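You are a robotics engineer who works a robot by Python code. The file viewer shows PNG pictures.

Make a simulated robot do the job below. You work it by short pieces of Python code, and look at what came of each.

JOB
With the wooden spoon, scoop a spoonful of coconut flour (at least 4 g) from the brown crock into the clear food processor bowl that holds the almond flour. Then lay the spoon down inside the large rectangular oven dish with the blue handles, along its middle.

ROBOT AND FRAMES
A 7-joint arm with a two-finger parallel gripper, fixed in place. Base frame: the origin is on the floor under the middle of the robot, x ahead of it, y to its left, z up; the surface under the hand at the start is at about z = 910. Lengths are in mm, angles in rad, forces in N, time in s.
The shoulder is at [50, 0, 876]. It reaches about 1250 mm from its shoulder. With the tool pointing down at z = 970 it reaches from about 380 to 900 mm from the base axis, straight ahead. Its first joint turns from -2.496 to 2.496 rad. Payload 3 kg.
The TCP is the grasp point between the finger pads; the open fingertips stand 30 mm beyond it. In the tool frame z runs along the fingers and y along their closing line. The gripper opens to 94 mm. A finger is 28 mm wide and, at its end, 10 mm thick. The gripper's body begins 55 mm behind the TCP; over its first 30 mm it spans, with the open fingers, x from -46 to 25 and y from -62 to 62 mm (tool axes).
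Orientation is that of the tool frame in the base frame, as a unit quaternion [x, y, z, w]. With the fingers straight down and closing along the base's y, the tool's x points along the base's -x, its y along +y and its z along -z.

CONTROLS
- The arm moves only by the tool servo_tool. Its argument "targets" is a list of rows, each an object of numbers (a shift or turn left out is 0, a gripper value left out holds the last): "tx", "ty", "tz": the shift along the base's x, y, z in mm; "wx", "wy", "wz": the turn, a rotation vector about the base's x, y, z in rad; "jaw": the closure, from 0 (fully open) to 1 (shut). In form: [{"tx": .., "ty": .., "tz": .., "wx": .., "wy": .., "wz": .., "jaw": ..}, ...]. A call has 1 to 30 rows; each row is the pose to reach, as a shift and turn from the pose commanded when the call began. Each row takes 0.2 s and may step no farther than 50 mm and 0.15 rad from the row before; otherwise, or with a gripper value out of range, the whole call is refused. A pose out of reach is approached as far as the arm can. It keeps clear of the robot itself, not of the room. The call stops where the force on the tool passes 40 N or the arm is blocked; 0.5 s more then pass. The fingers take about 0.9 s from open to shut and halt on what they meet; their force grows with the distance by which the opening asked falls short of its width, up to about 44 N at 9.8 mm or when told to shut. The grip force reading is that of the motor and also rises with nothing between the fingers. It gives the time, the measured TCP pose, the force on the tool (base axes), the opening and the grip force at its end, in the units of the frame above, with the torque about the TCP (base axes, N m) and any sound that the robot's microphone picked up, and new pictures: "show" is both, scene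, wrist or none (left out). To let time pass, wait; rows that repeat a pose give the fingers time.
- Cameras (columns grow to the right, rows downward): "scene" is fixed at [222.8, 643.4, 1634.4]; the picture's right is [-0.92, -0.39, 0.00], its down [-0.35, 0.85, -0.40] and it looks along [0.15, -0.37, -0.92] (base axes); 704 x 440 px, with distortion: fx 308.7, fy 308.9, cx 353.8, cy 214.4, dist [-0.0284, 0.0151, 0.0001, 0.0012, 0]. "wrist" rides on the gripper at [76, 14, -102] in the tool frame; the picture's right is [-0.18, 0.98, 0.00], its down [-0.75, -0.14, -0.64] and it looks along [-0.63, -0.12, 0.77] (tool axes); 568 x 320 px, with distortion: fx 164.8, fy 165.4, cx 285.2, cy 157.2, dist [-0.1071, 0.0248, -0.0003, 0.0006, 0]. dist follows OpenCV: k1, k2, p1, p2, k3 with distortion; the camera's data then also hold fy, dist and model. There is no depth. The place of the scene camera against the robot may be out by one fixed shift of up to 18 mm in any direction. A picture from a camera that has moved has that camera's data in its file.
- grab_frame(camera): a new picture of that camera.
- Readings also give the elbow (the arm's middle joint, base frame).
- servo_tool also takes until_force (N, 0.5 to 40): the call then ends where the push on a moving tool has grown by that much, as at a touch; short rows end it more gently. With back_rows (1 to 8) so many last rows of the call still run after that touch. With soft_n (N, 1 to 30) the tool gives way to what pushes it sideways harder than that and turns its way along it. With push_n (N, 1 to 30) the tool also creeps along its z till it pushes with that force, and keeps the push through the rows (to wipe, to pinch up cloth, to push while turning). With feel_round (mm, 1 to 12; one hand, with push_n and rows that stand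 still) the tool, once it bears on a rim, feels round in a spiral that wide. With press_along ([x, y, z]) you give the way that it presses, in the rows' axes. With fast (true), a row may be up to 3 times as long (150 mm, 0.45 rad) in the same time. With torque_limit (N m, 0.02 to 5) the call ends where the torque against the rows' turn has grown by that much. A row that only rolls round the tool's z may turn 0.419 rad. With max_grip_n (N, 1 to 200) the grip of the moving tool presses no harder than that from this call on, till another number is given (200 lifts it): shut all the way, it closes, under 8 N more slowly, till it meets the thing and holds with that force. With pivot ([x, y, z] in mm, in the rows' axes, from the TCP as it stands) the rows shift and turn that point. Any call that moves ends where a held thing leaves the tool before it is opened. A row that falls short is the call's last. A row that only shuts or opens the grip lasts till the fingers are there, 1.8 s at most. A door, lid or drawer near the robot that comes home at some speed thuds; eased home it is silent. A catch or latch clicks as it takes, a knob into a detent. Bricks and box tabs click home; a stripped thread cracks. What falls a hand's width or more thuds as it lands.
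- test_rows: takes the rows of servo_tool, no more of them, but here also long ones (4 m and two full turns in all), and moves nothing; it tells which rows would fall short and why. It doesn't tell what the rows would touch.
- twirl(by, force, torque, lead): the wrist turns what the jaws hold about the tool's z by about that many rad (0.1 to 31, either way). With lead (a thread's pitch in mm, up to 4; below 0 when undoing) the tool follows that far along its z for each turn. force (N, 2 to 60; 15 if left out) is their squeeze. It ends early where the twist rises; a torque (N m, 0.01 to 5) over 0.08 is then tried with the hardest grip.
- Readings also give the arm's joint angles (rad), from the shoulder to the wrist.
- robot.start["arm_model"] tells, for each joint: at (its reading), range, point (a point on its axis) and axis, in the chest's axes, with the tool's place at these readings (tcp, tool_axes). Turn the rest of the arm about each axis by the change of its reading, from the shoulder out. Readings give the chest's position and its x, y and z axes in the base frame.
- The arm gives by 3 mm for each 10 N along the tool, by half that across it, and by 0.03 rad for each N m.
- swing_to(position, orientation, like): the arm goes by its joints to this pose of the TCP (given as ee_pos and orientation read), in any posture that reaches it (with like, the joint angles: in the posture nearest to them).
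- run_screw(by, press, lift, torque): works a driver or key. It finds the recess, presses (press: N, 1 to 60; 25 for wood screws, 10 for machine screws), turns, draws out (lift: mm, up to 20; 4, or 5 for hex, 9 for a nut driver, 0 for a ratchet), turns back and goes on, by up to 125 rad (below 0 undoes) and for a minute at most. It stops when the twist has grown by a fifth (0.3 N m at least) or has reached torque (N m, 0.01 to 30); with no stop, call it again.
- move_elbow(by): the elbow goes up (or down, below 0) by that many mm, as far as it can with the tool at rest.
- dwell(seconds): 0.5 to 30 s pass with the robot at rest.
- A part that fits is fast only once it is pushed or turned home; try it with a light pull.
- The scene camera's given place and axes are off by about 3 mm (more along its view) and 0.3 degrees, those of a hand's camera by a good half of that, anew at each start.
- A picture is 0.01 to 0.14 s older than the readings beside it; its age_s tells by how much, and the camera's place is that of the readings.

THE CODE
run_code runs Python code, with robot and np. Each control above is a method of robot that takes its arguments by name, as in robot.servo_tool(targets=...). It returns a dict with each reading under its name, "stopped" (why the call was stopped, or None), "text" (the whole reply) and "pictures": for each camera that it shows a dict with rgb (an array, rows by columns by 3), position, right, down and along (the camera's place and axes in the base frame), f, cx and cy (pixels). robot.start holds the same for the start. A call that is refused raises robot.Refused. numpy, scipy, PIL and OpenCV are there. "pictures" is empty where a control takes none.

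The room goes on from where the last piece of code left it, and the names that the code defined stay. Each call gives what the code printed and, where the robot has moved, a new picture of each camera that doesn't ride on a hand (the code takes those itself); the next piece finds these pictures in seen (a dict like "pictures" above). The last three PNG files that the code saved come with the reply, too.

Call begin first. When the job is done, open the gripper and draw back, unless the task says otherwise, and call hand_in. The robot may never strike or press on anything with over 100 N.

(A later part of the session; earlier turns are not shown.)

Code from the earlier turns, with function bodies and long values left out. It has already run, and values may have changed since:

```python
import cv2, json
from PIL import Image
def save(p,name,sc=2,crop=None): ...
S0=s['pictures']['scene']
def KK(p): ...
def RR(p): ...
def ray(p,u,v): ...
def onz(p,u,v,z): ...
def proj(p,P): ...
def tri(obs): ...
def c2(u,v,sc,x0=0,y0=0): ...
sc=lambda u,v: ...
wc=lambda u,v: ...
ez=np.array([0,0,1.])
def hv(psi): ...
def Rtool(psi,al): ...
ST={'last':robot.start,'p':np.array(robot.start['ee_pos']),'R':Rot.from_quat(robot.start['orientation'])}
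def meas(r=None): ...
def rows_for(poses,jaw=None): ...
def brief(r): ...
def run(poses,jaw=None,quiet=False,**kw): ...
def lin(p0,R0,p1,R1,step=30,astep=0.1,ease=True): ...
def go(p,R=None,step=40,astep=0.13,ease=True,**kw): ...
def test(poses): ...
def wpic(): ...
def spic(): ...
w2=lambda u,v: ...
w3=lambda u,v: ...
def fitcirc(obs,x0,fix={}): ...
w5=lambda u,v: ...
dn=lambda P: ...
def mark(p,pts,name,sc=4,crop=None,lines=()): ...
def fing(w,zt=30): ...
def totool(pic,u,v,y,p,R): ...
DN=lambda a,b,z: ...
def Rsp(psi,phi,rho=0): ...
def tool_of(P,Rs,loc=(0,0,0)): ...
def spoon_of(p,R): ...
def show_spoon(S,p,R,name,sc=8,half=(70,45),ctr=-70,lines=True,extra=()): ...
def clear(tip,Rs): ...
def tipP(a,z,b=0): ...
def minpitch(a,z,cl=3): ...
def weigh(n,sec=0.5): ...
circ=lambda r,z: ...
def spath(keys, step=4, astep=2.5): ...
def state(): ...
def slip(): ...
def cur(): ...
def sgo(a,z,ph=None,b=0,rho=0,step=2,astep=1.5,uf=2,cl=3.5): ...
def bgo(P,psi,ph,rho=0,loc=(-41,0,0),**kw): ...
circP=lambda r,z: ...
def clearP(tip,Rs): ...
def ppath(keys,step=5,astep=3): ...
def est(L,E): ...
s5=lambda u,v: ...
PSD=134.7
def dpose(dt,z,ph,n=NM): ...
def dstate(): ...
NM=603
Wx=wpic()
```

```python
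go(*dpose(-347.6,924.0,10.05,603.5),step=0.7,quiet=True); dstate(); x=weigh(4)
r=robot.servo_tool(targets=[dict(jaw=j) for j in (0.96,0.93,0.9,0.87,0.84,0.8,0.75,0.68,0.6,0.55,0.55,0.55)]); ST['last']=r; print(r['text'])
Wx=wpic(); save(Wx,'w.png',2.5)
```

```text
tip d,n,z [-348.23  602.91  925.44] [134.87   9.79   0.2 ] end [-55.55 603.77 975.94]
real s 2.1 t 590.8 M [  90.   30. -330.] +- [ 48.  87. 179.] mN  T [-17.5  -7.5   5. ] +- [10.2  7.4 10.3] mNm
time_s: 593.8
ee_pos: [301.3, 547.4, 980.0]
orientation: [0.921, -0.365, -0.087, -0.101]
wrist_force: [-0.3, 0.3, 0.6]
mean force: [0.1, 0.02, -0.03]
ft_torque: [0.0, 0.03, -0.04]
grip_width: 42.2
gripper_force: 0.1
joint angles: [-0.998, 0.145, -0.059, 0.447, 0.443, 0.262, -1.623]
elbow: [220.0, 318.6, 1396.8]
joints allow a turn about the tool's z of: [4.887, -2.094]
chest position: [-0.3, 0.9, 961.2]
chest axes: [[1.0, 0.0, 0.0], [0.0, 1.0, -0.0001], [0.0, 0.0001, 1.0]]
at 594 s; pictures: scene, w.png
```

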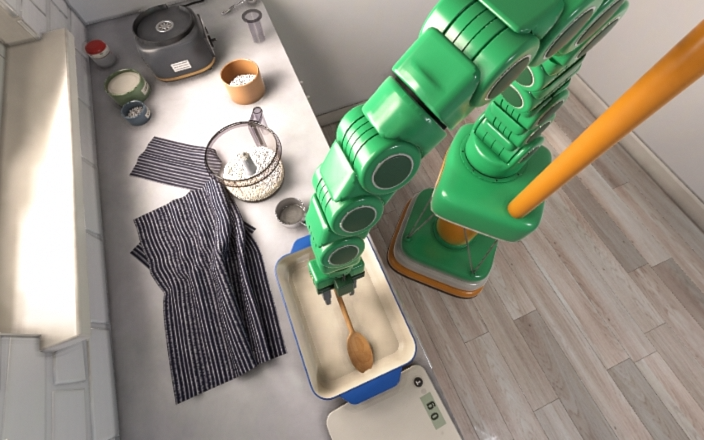

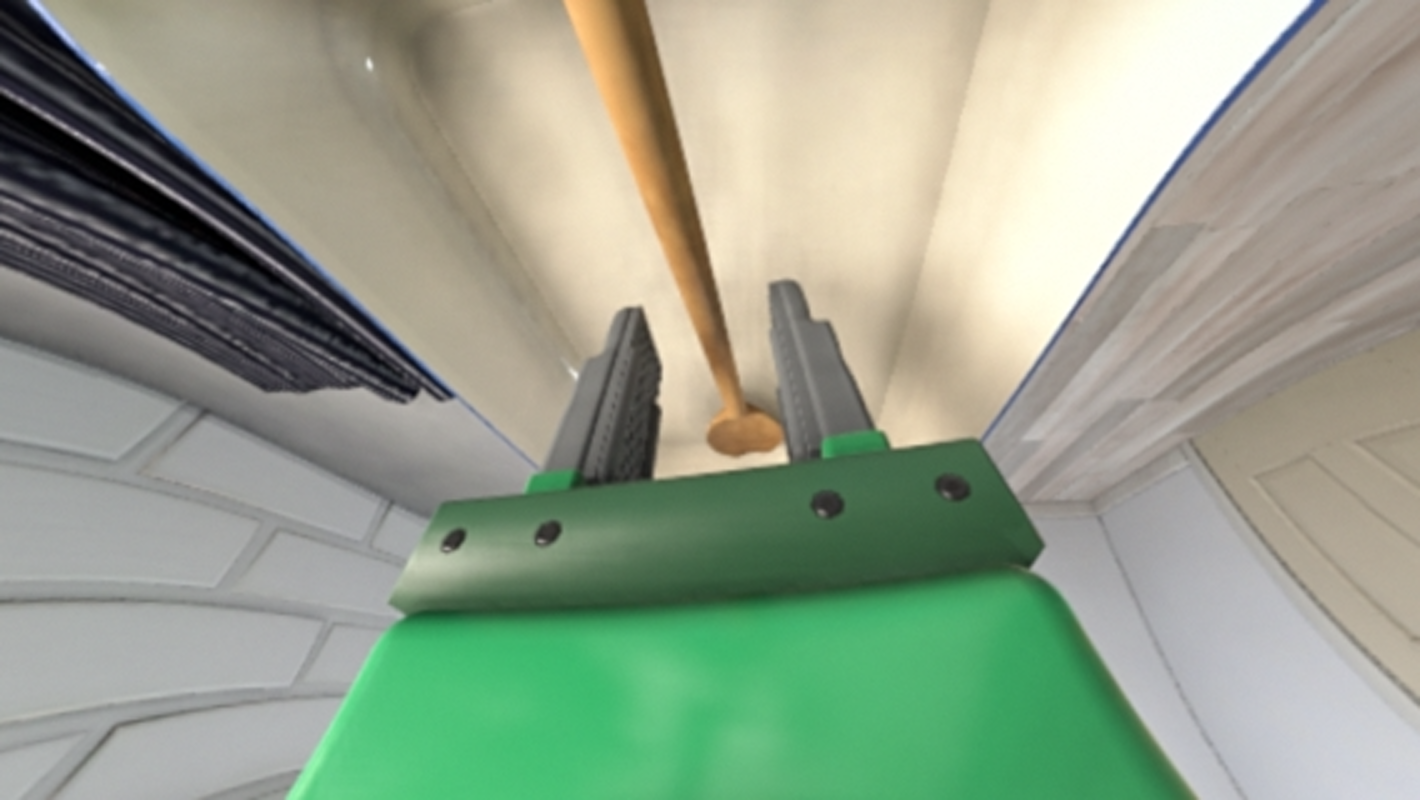

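```python
go(ST['p']+ez*60,step=12,quiet=True)
go(DN(-150,603,1170),Rtool(PSD,-8),jaw=0,quiet=True)
Wa=wpic(); save(Wa,'wa.png',3,(130,0,460,220))
go(DN(190,670,1190),Rtool(PSD,0),quiet=True)
Wb=wpic(); save(Wb,'wb.png',3,(130,0,460,220))
go(DN(380,650,1130),Rtool(PSD,0),quiet=True)
Wc=wpic(); save(Wc,'wc.png',2.5)
```

```text
at 603 s; pictures: scene, wa.png, wb.png, wc.png
```

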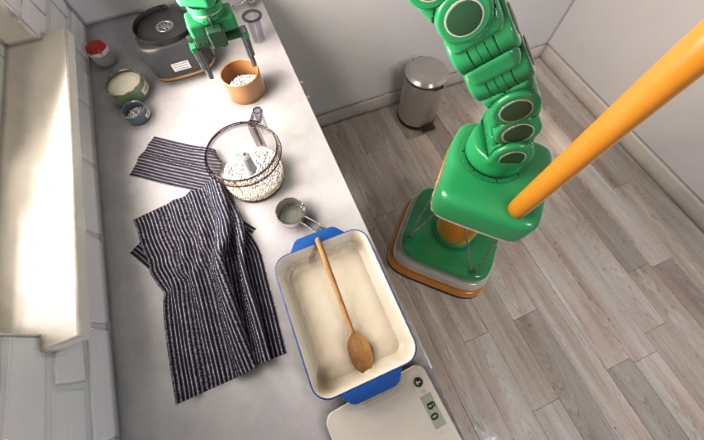

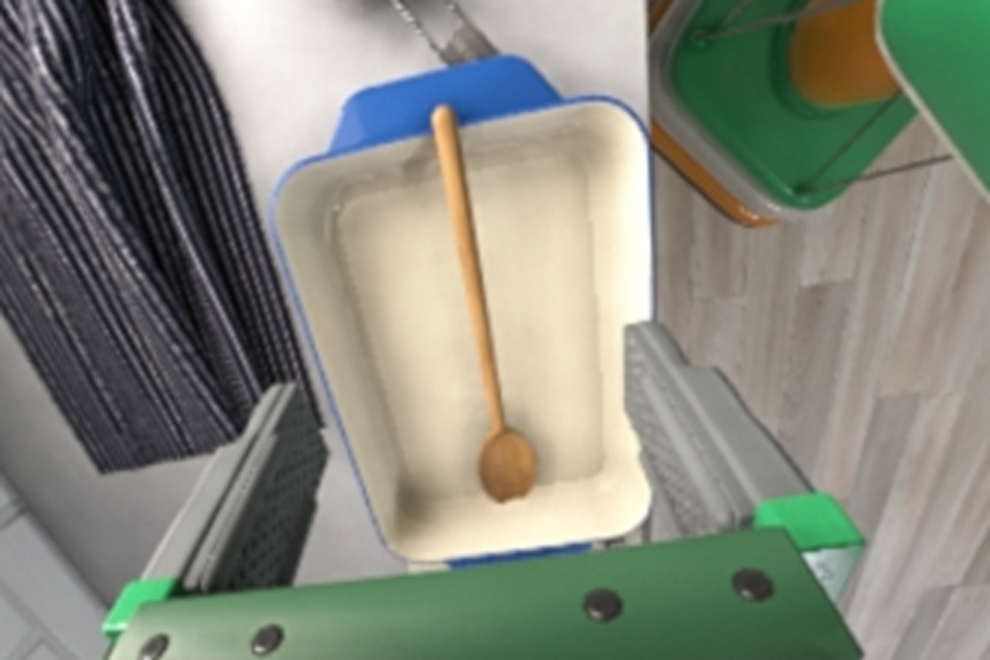

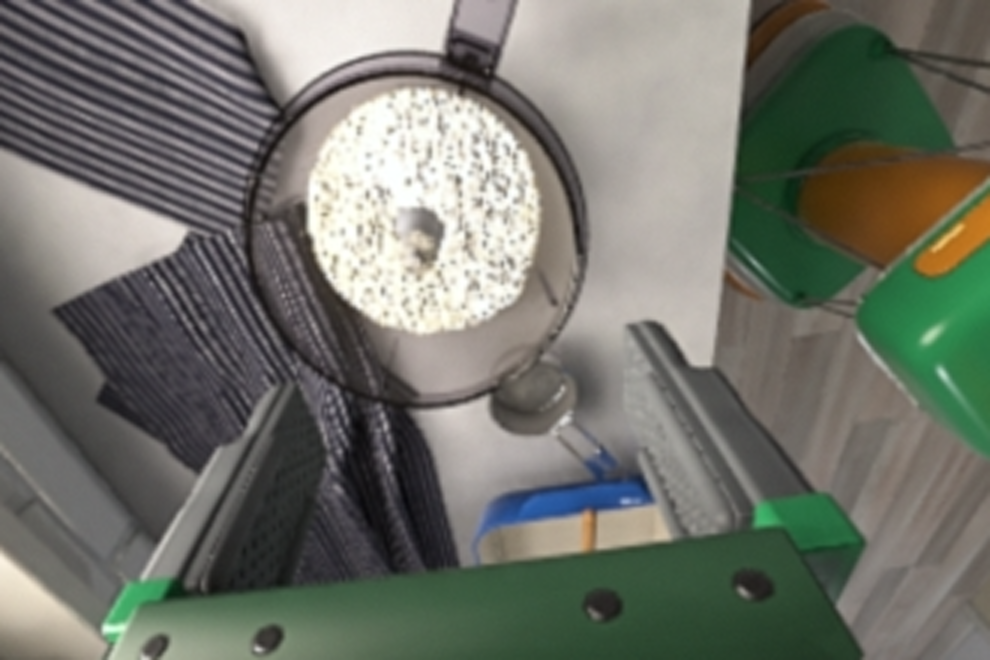

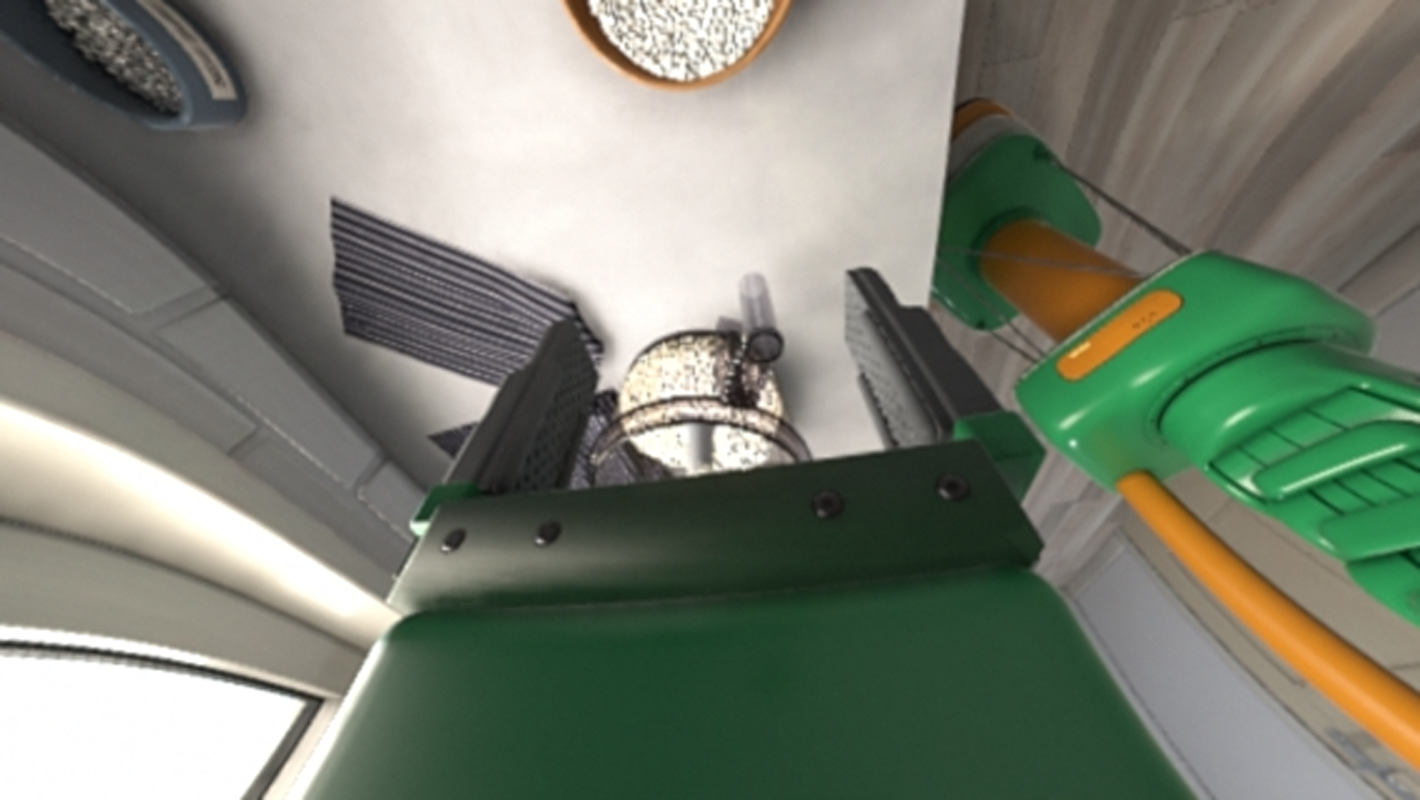

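```python
go([520,120,1220],Rtool(45,0))
robot.dwell(seconds=3)
SF=spic()
a=cv2.resize(S0['rgb'][:,60:470],None,fx=2,fy=2,interpolation=cv2.INTER_CUBIC);b=cv2.resize(SF['rgb'][:,60:470],None,fx=2,fy=2,interpolation=cv2.INTER_CUBIC)
Image.fromarray(np.hstack([a,b])).save('cmp.png')
```

```text
t 607.4 pos [521.1, 119.6, 1218.5] F [0.1, -0.5, 0.0] T [-0.02, 0.0, 0.01] w 93.6 0.1 stop None q [-0.159, 0.045, -0.061, 0.354, 0.127, 0.527, -0.613] {}
  err [ 1.1 -0.4 -1.5] [ 0.45 -0.19  0.28]
at 610 s; pictures: scene, cmp.png
```

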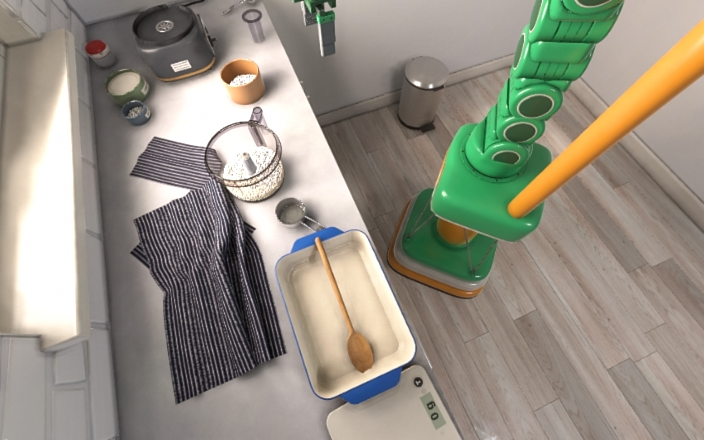

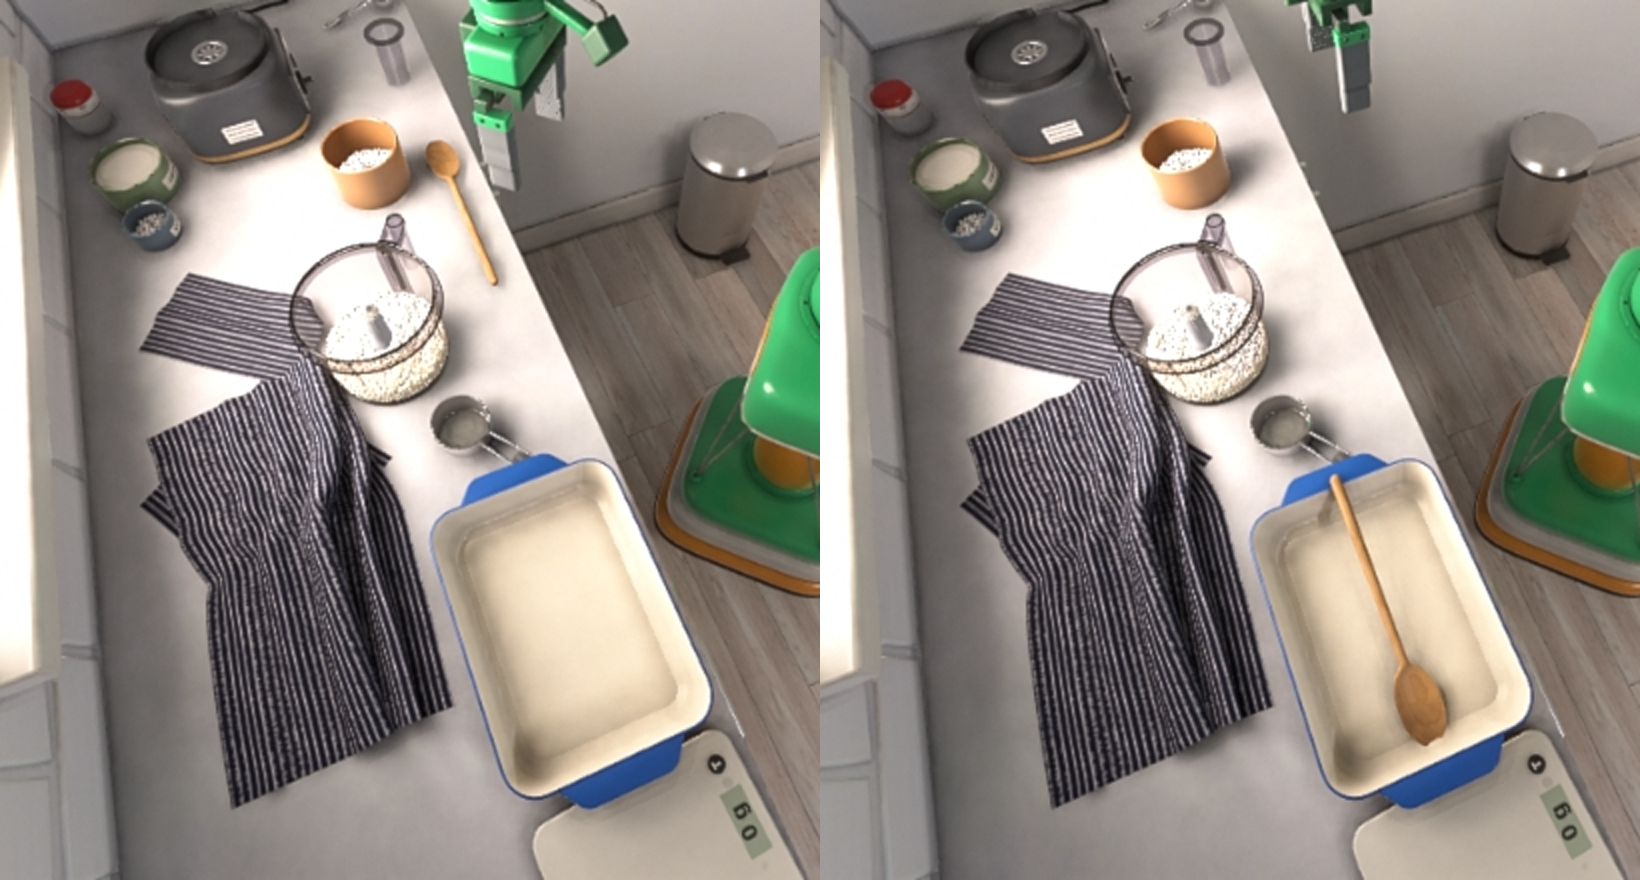

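Request:
hand_in()

```text
Handed in.
```

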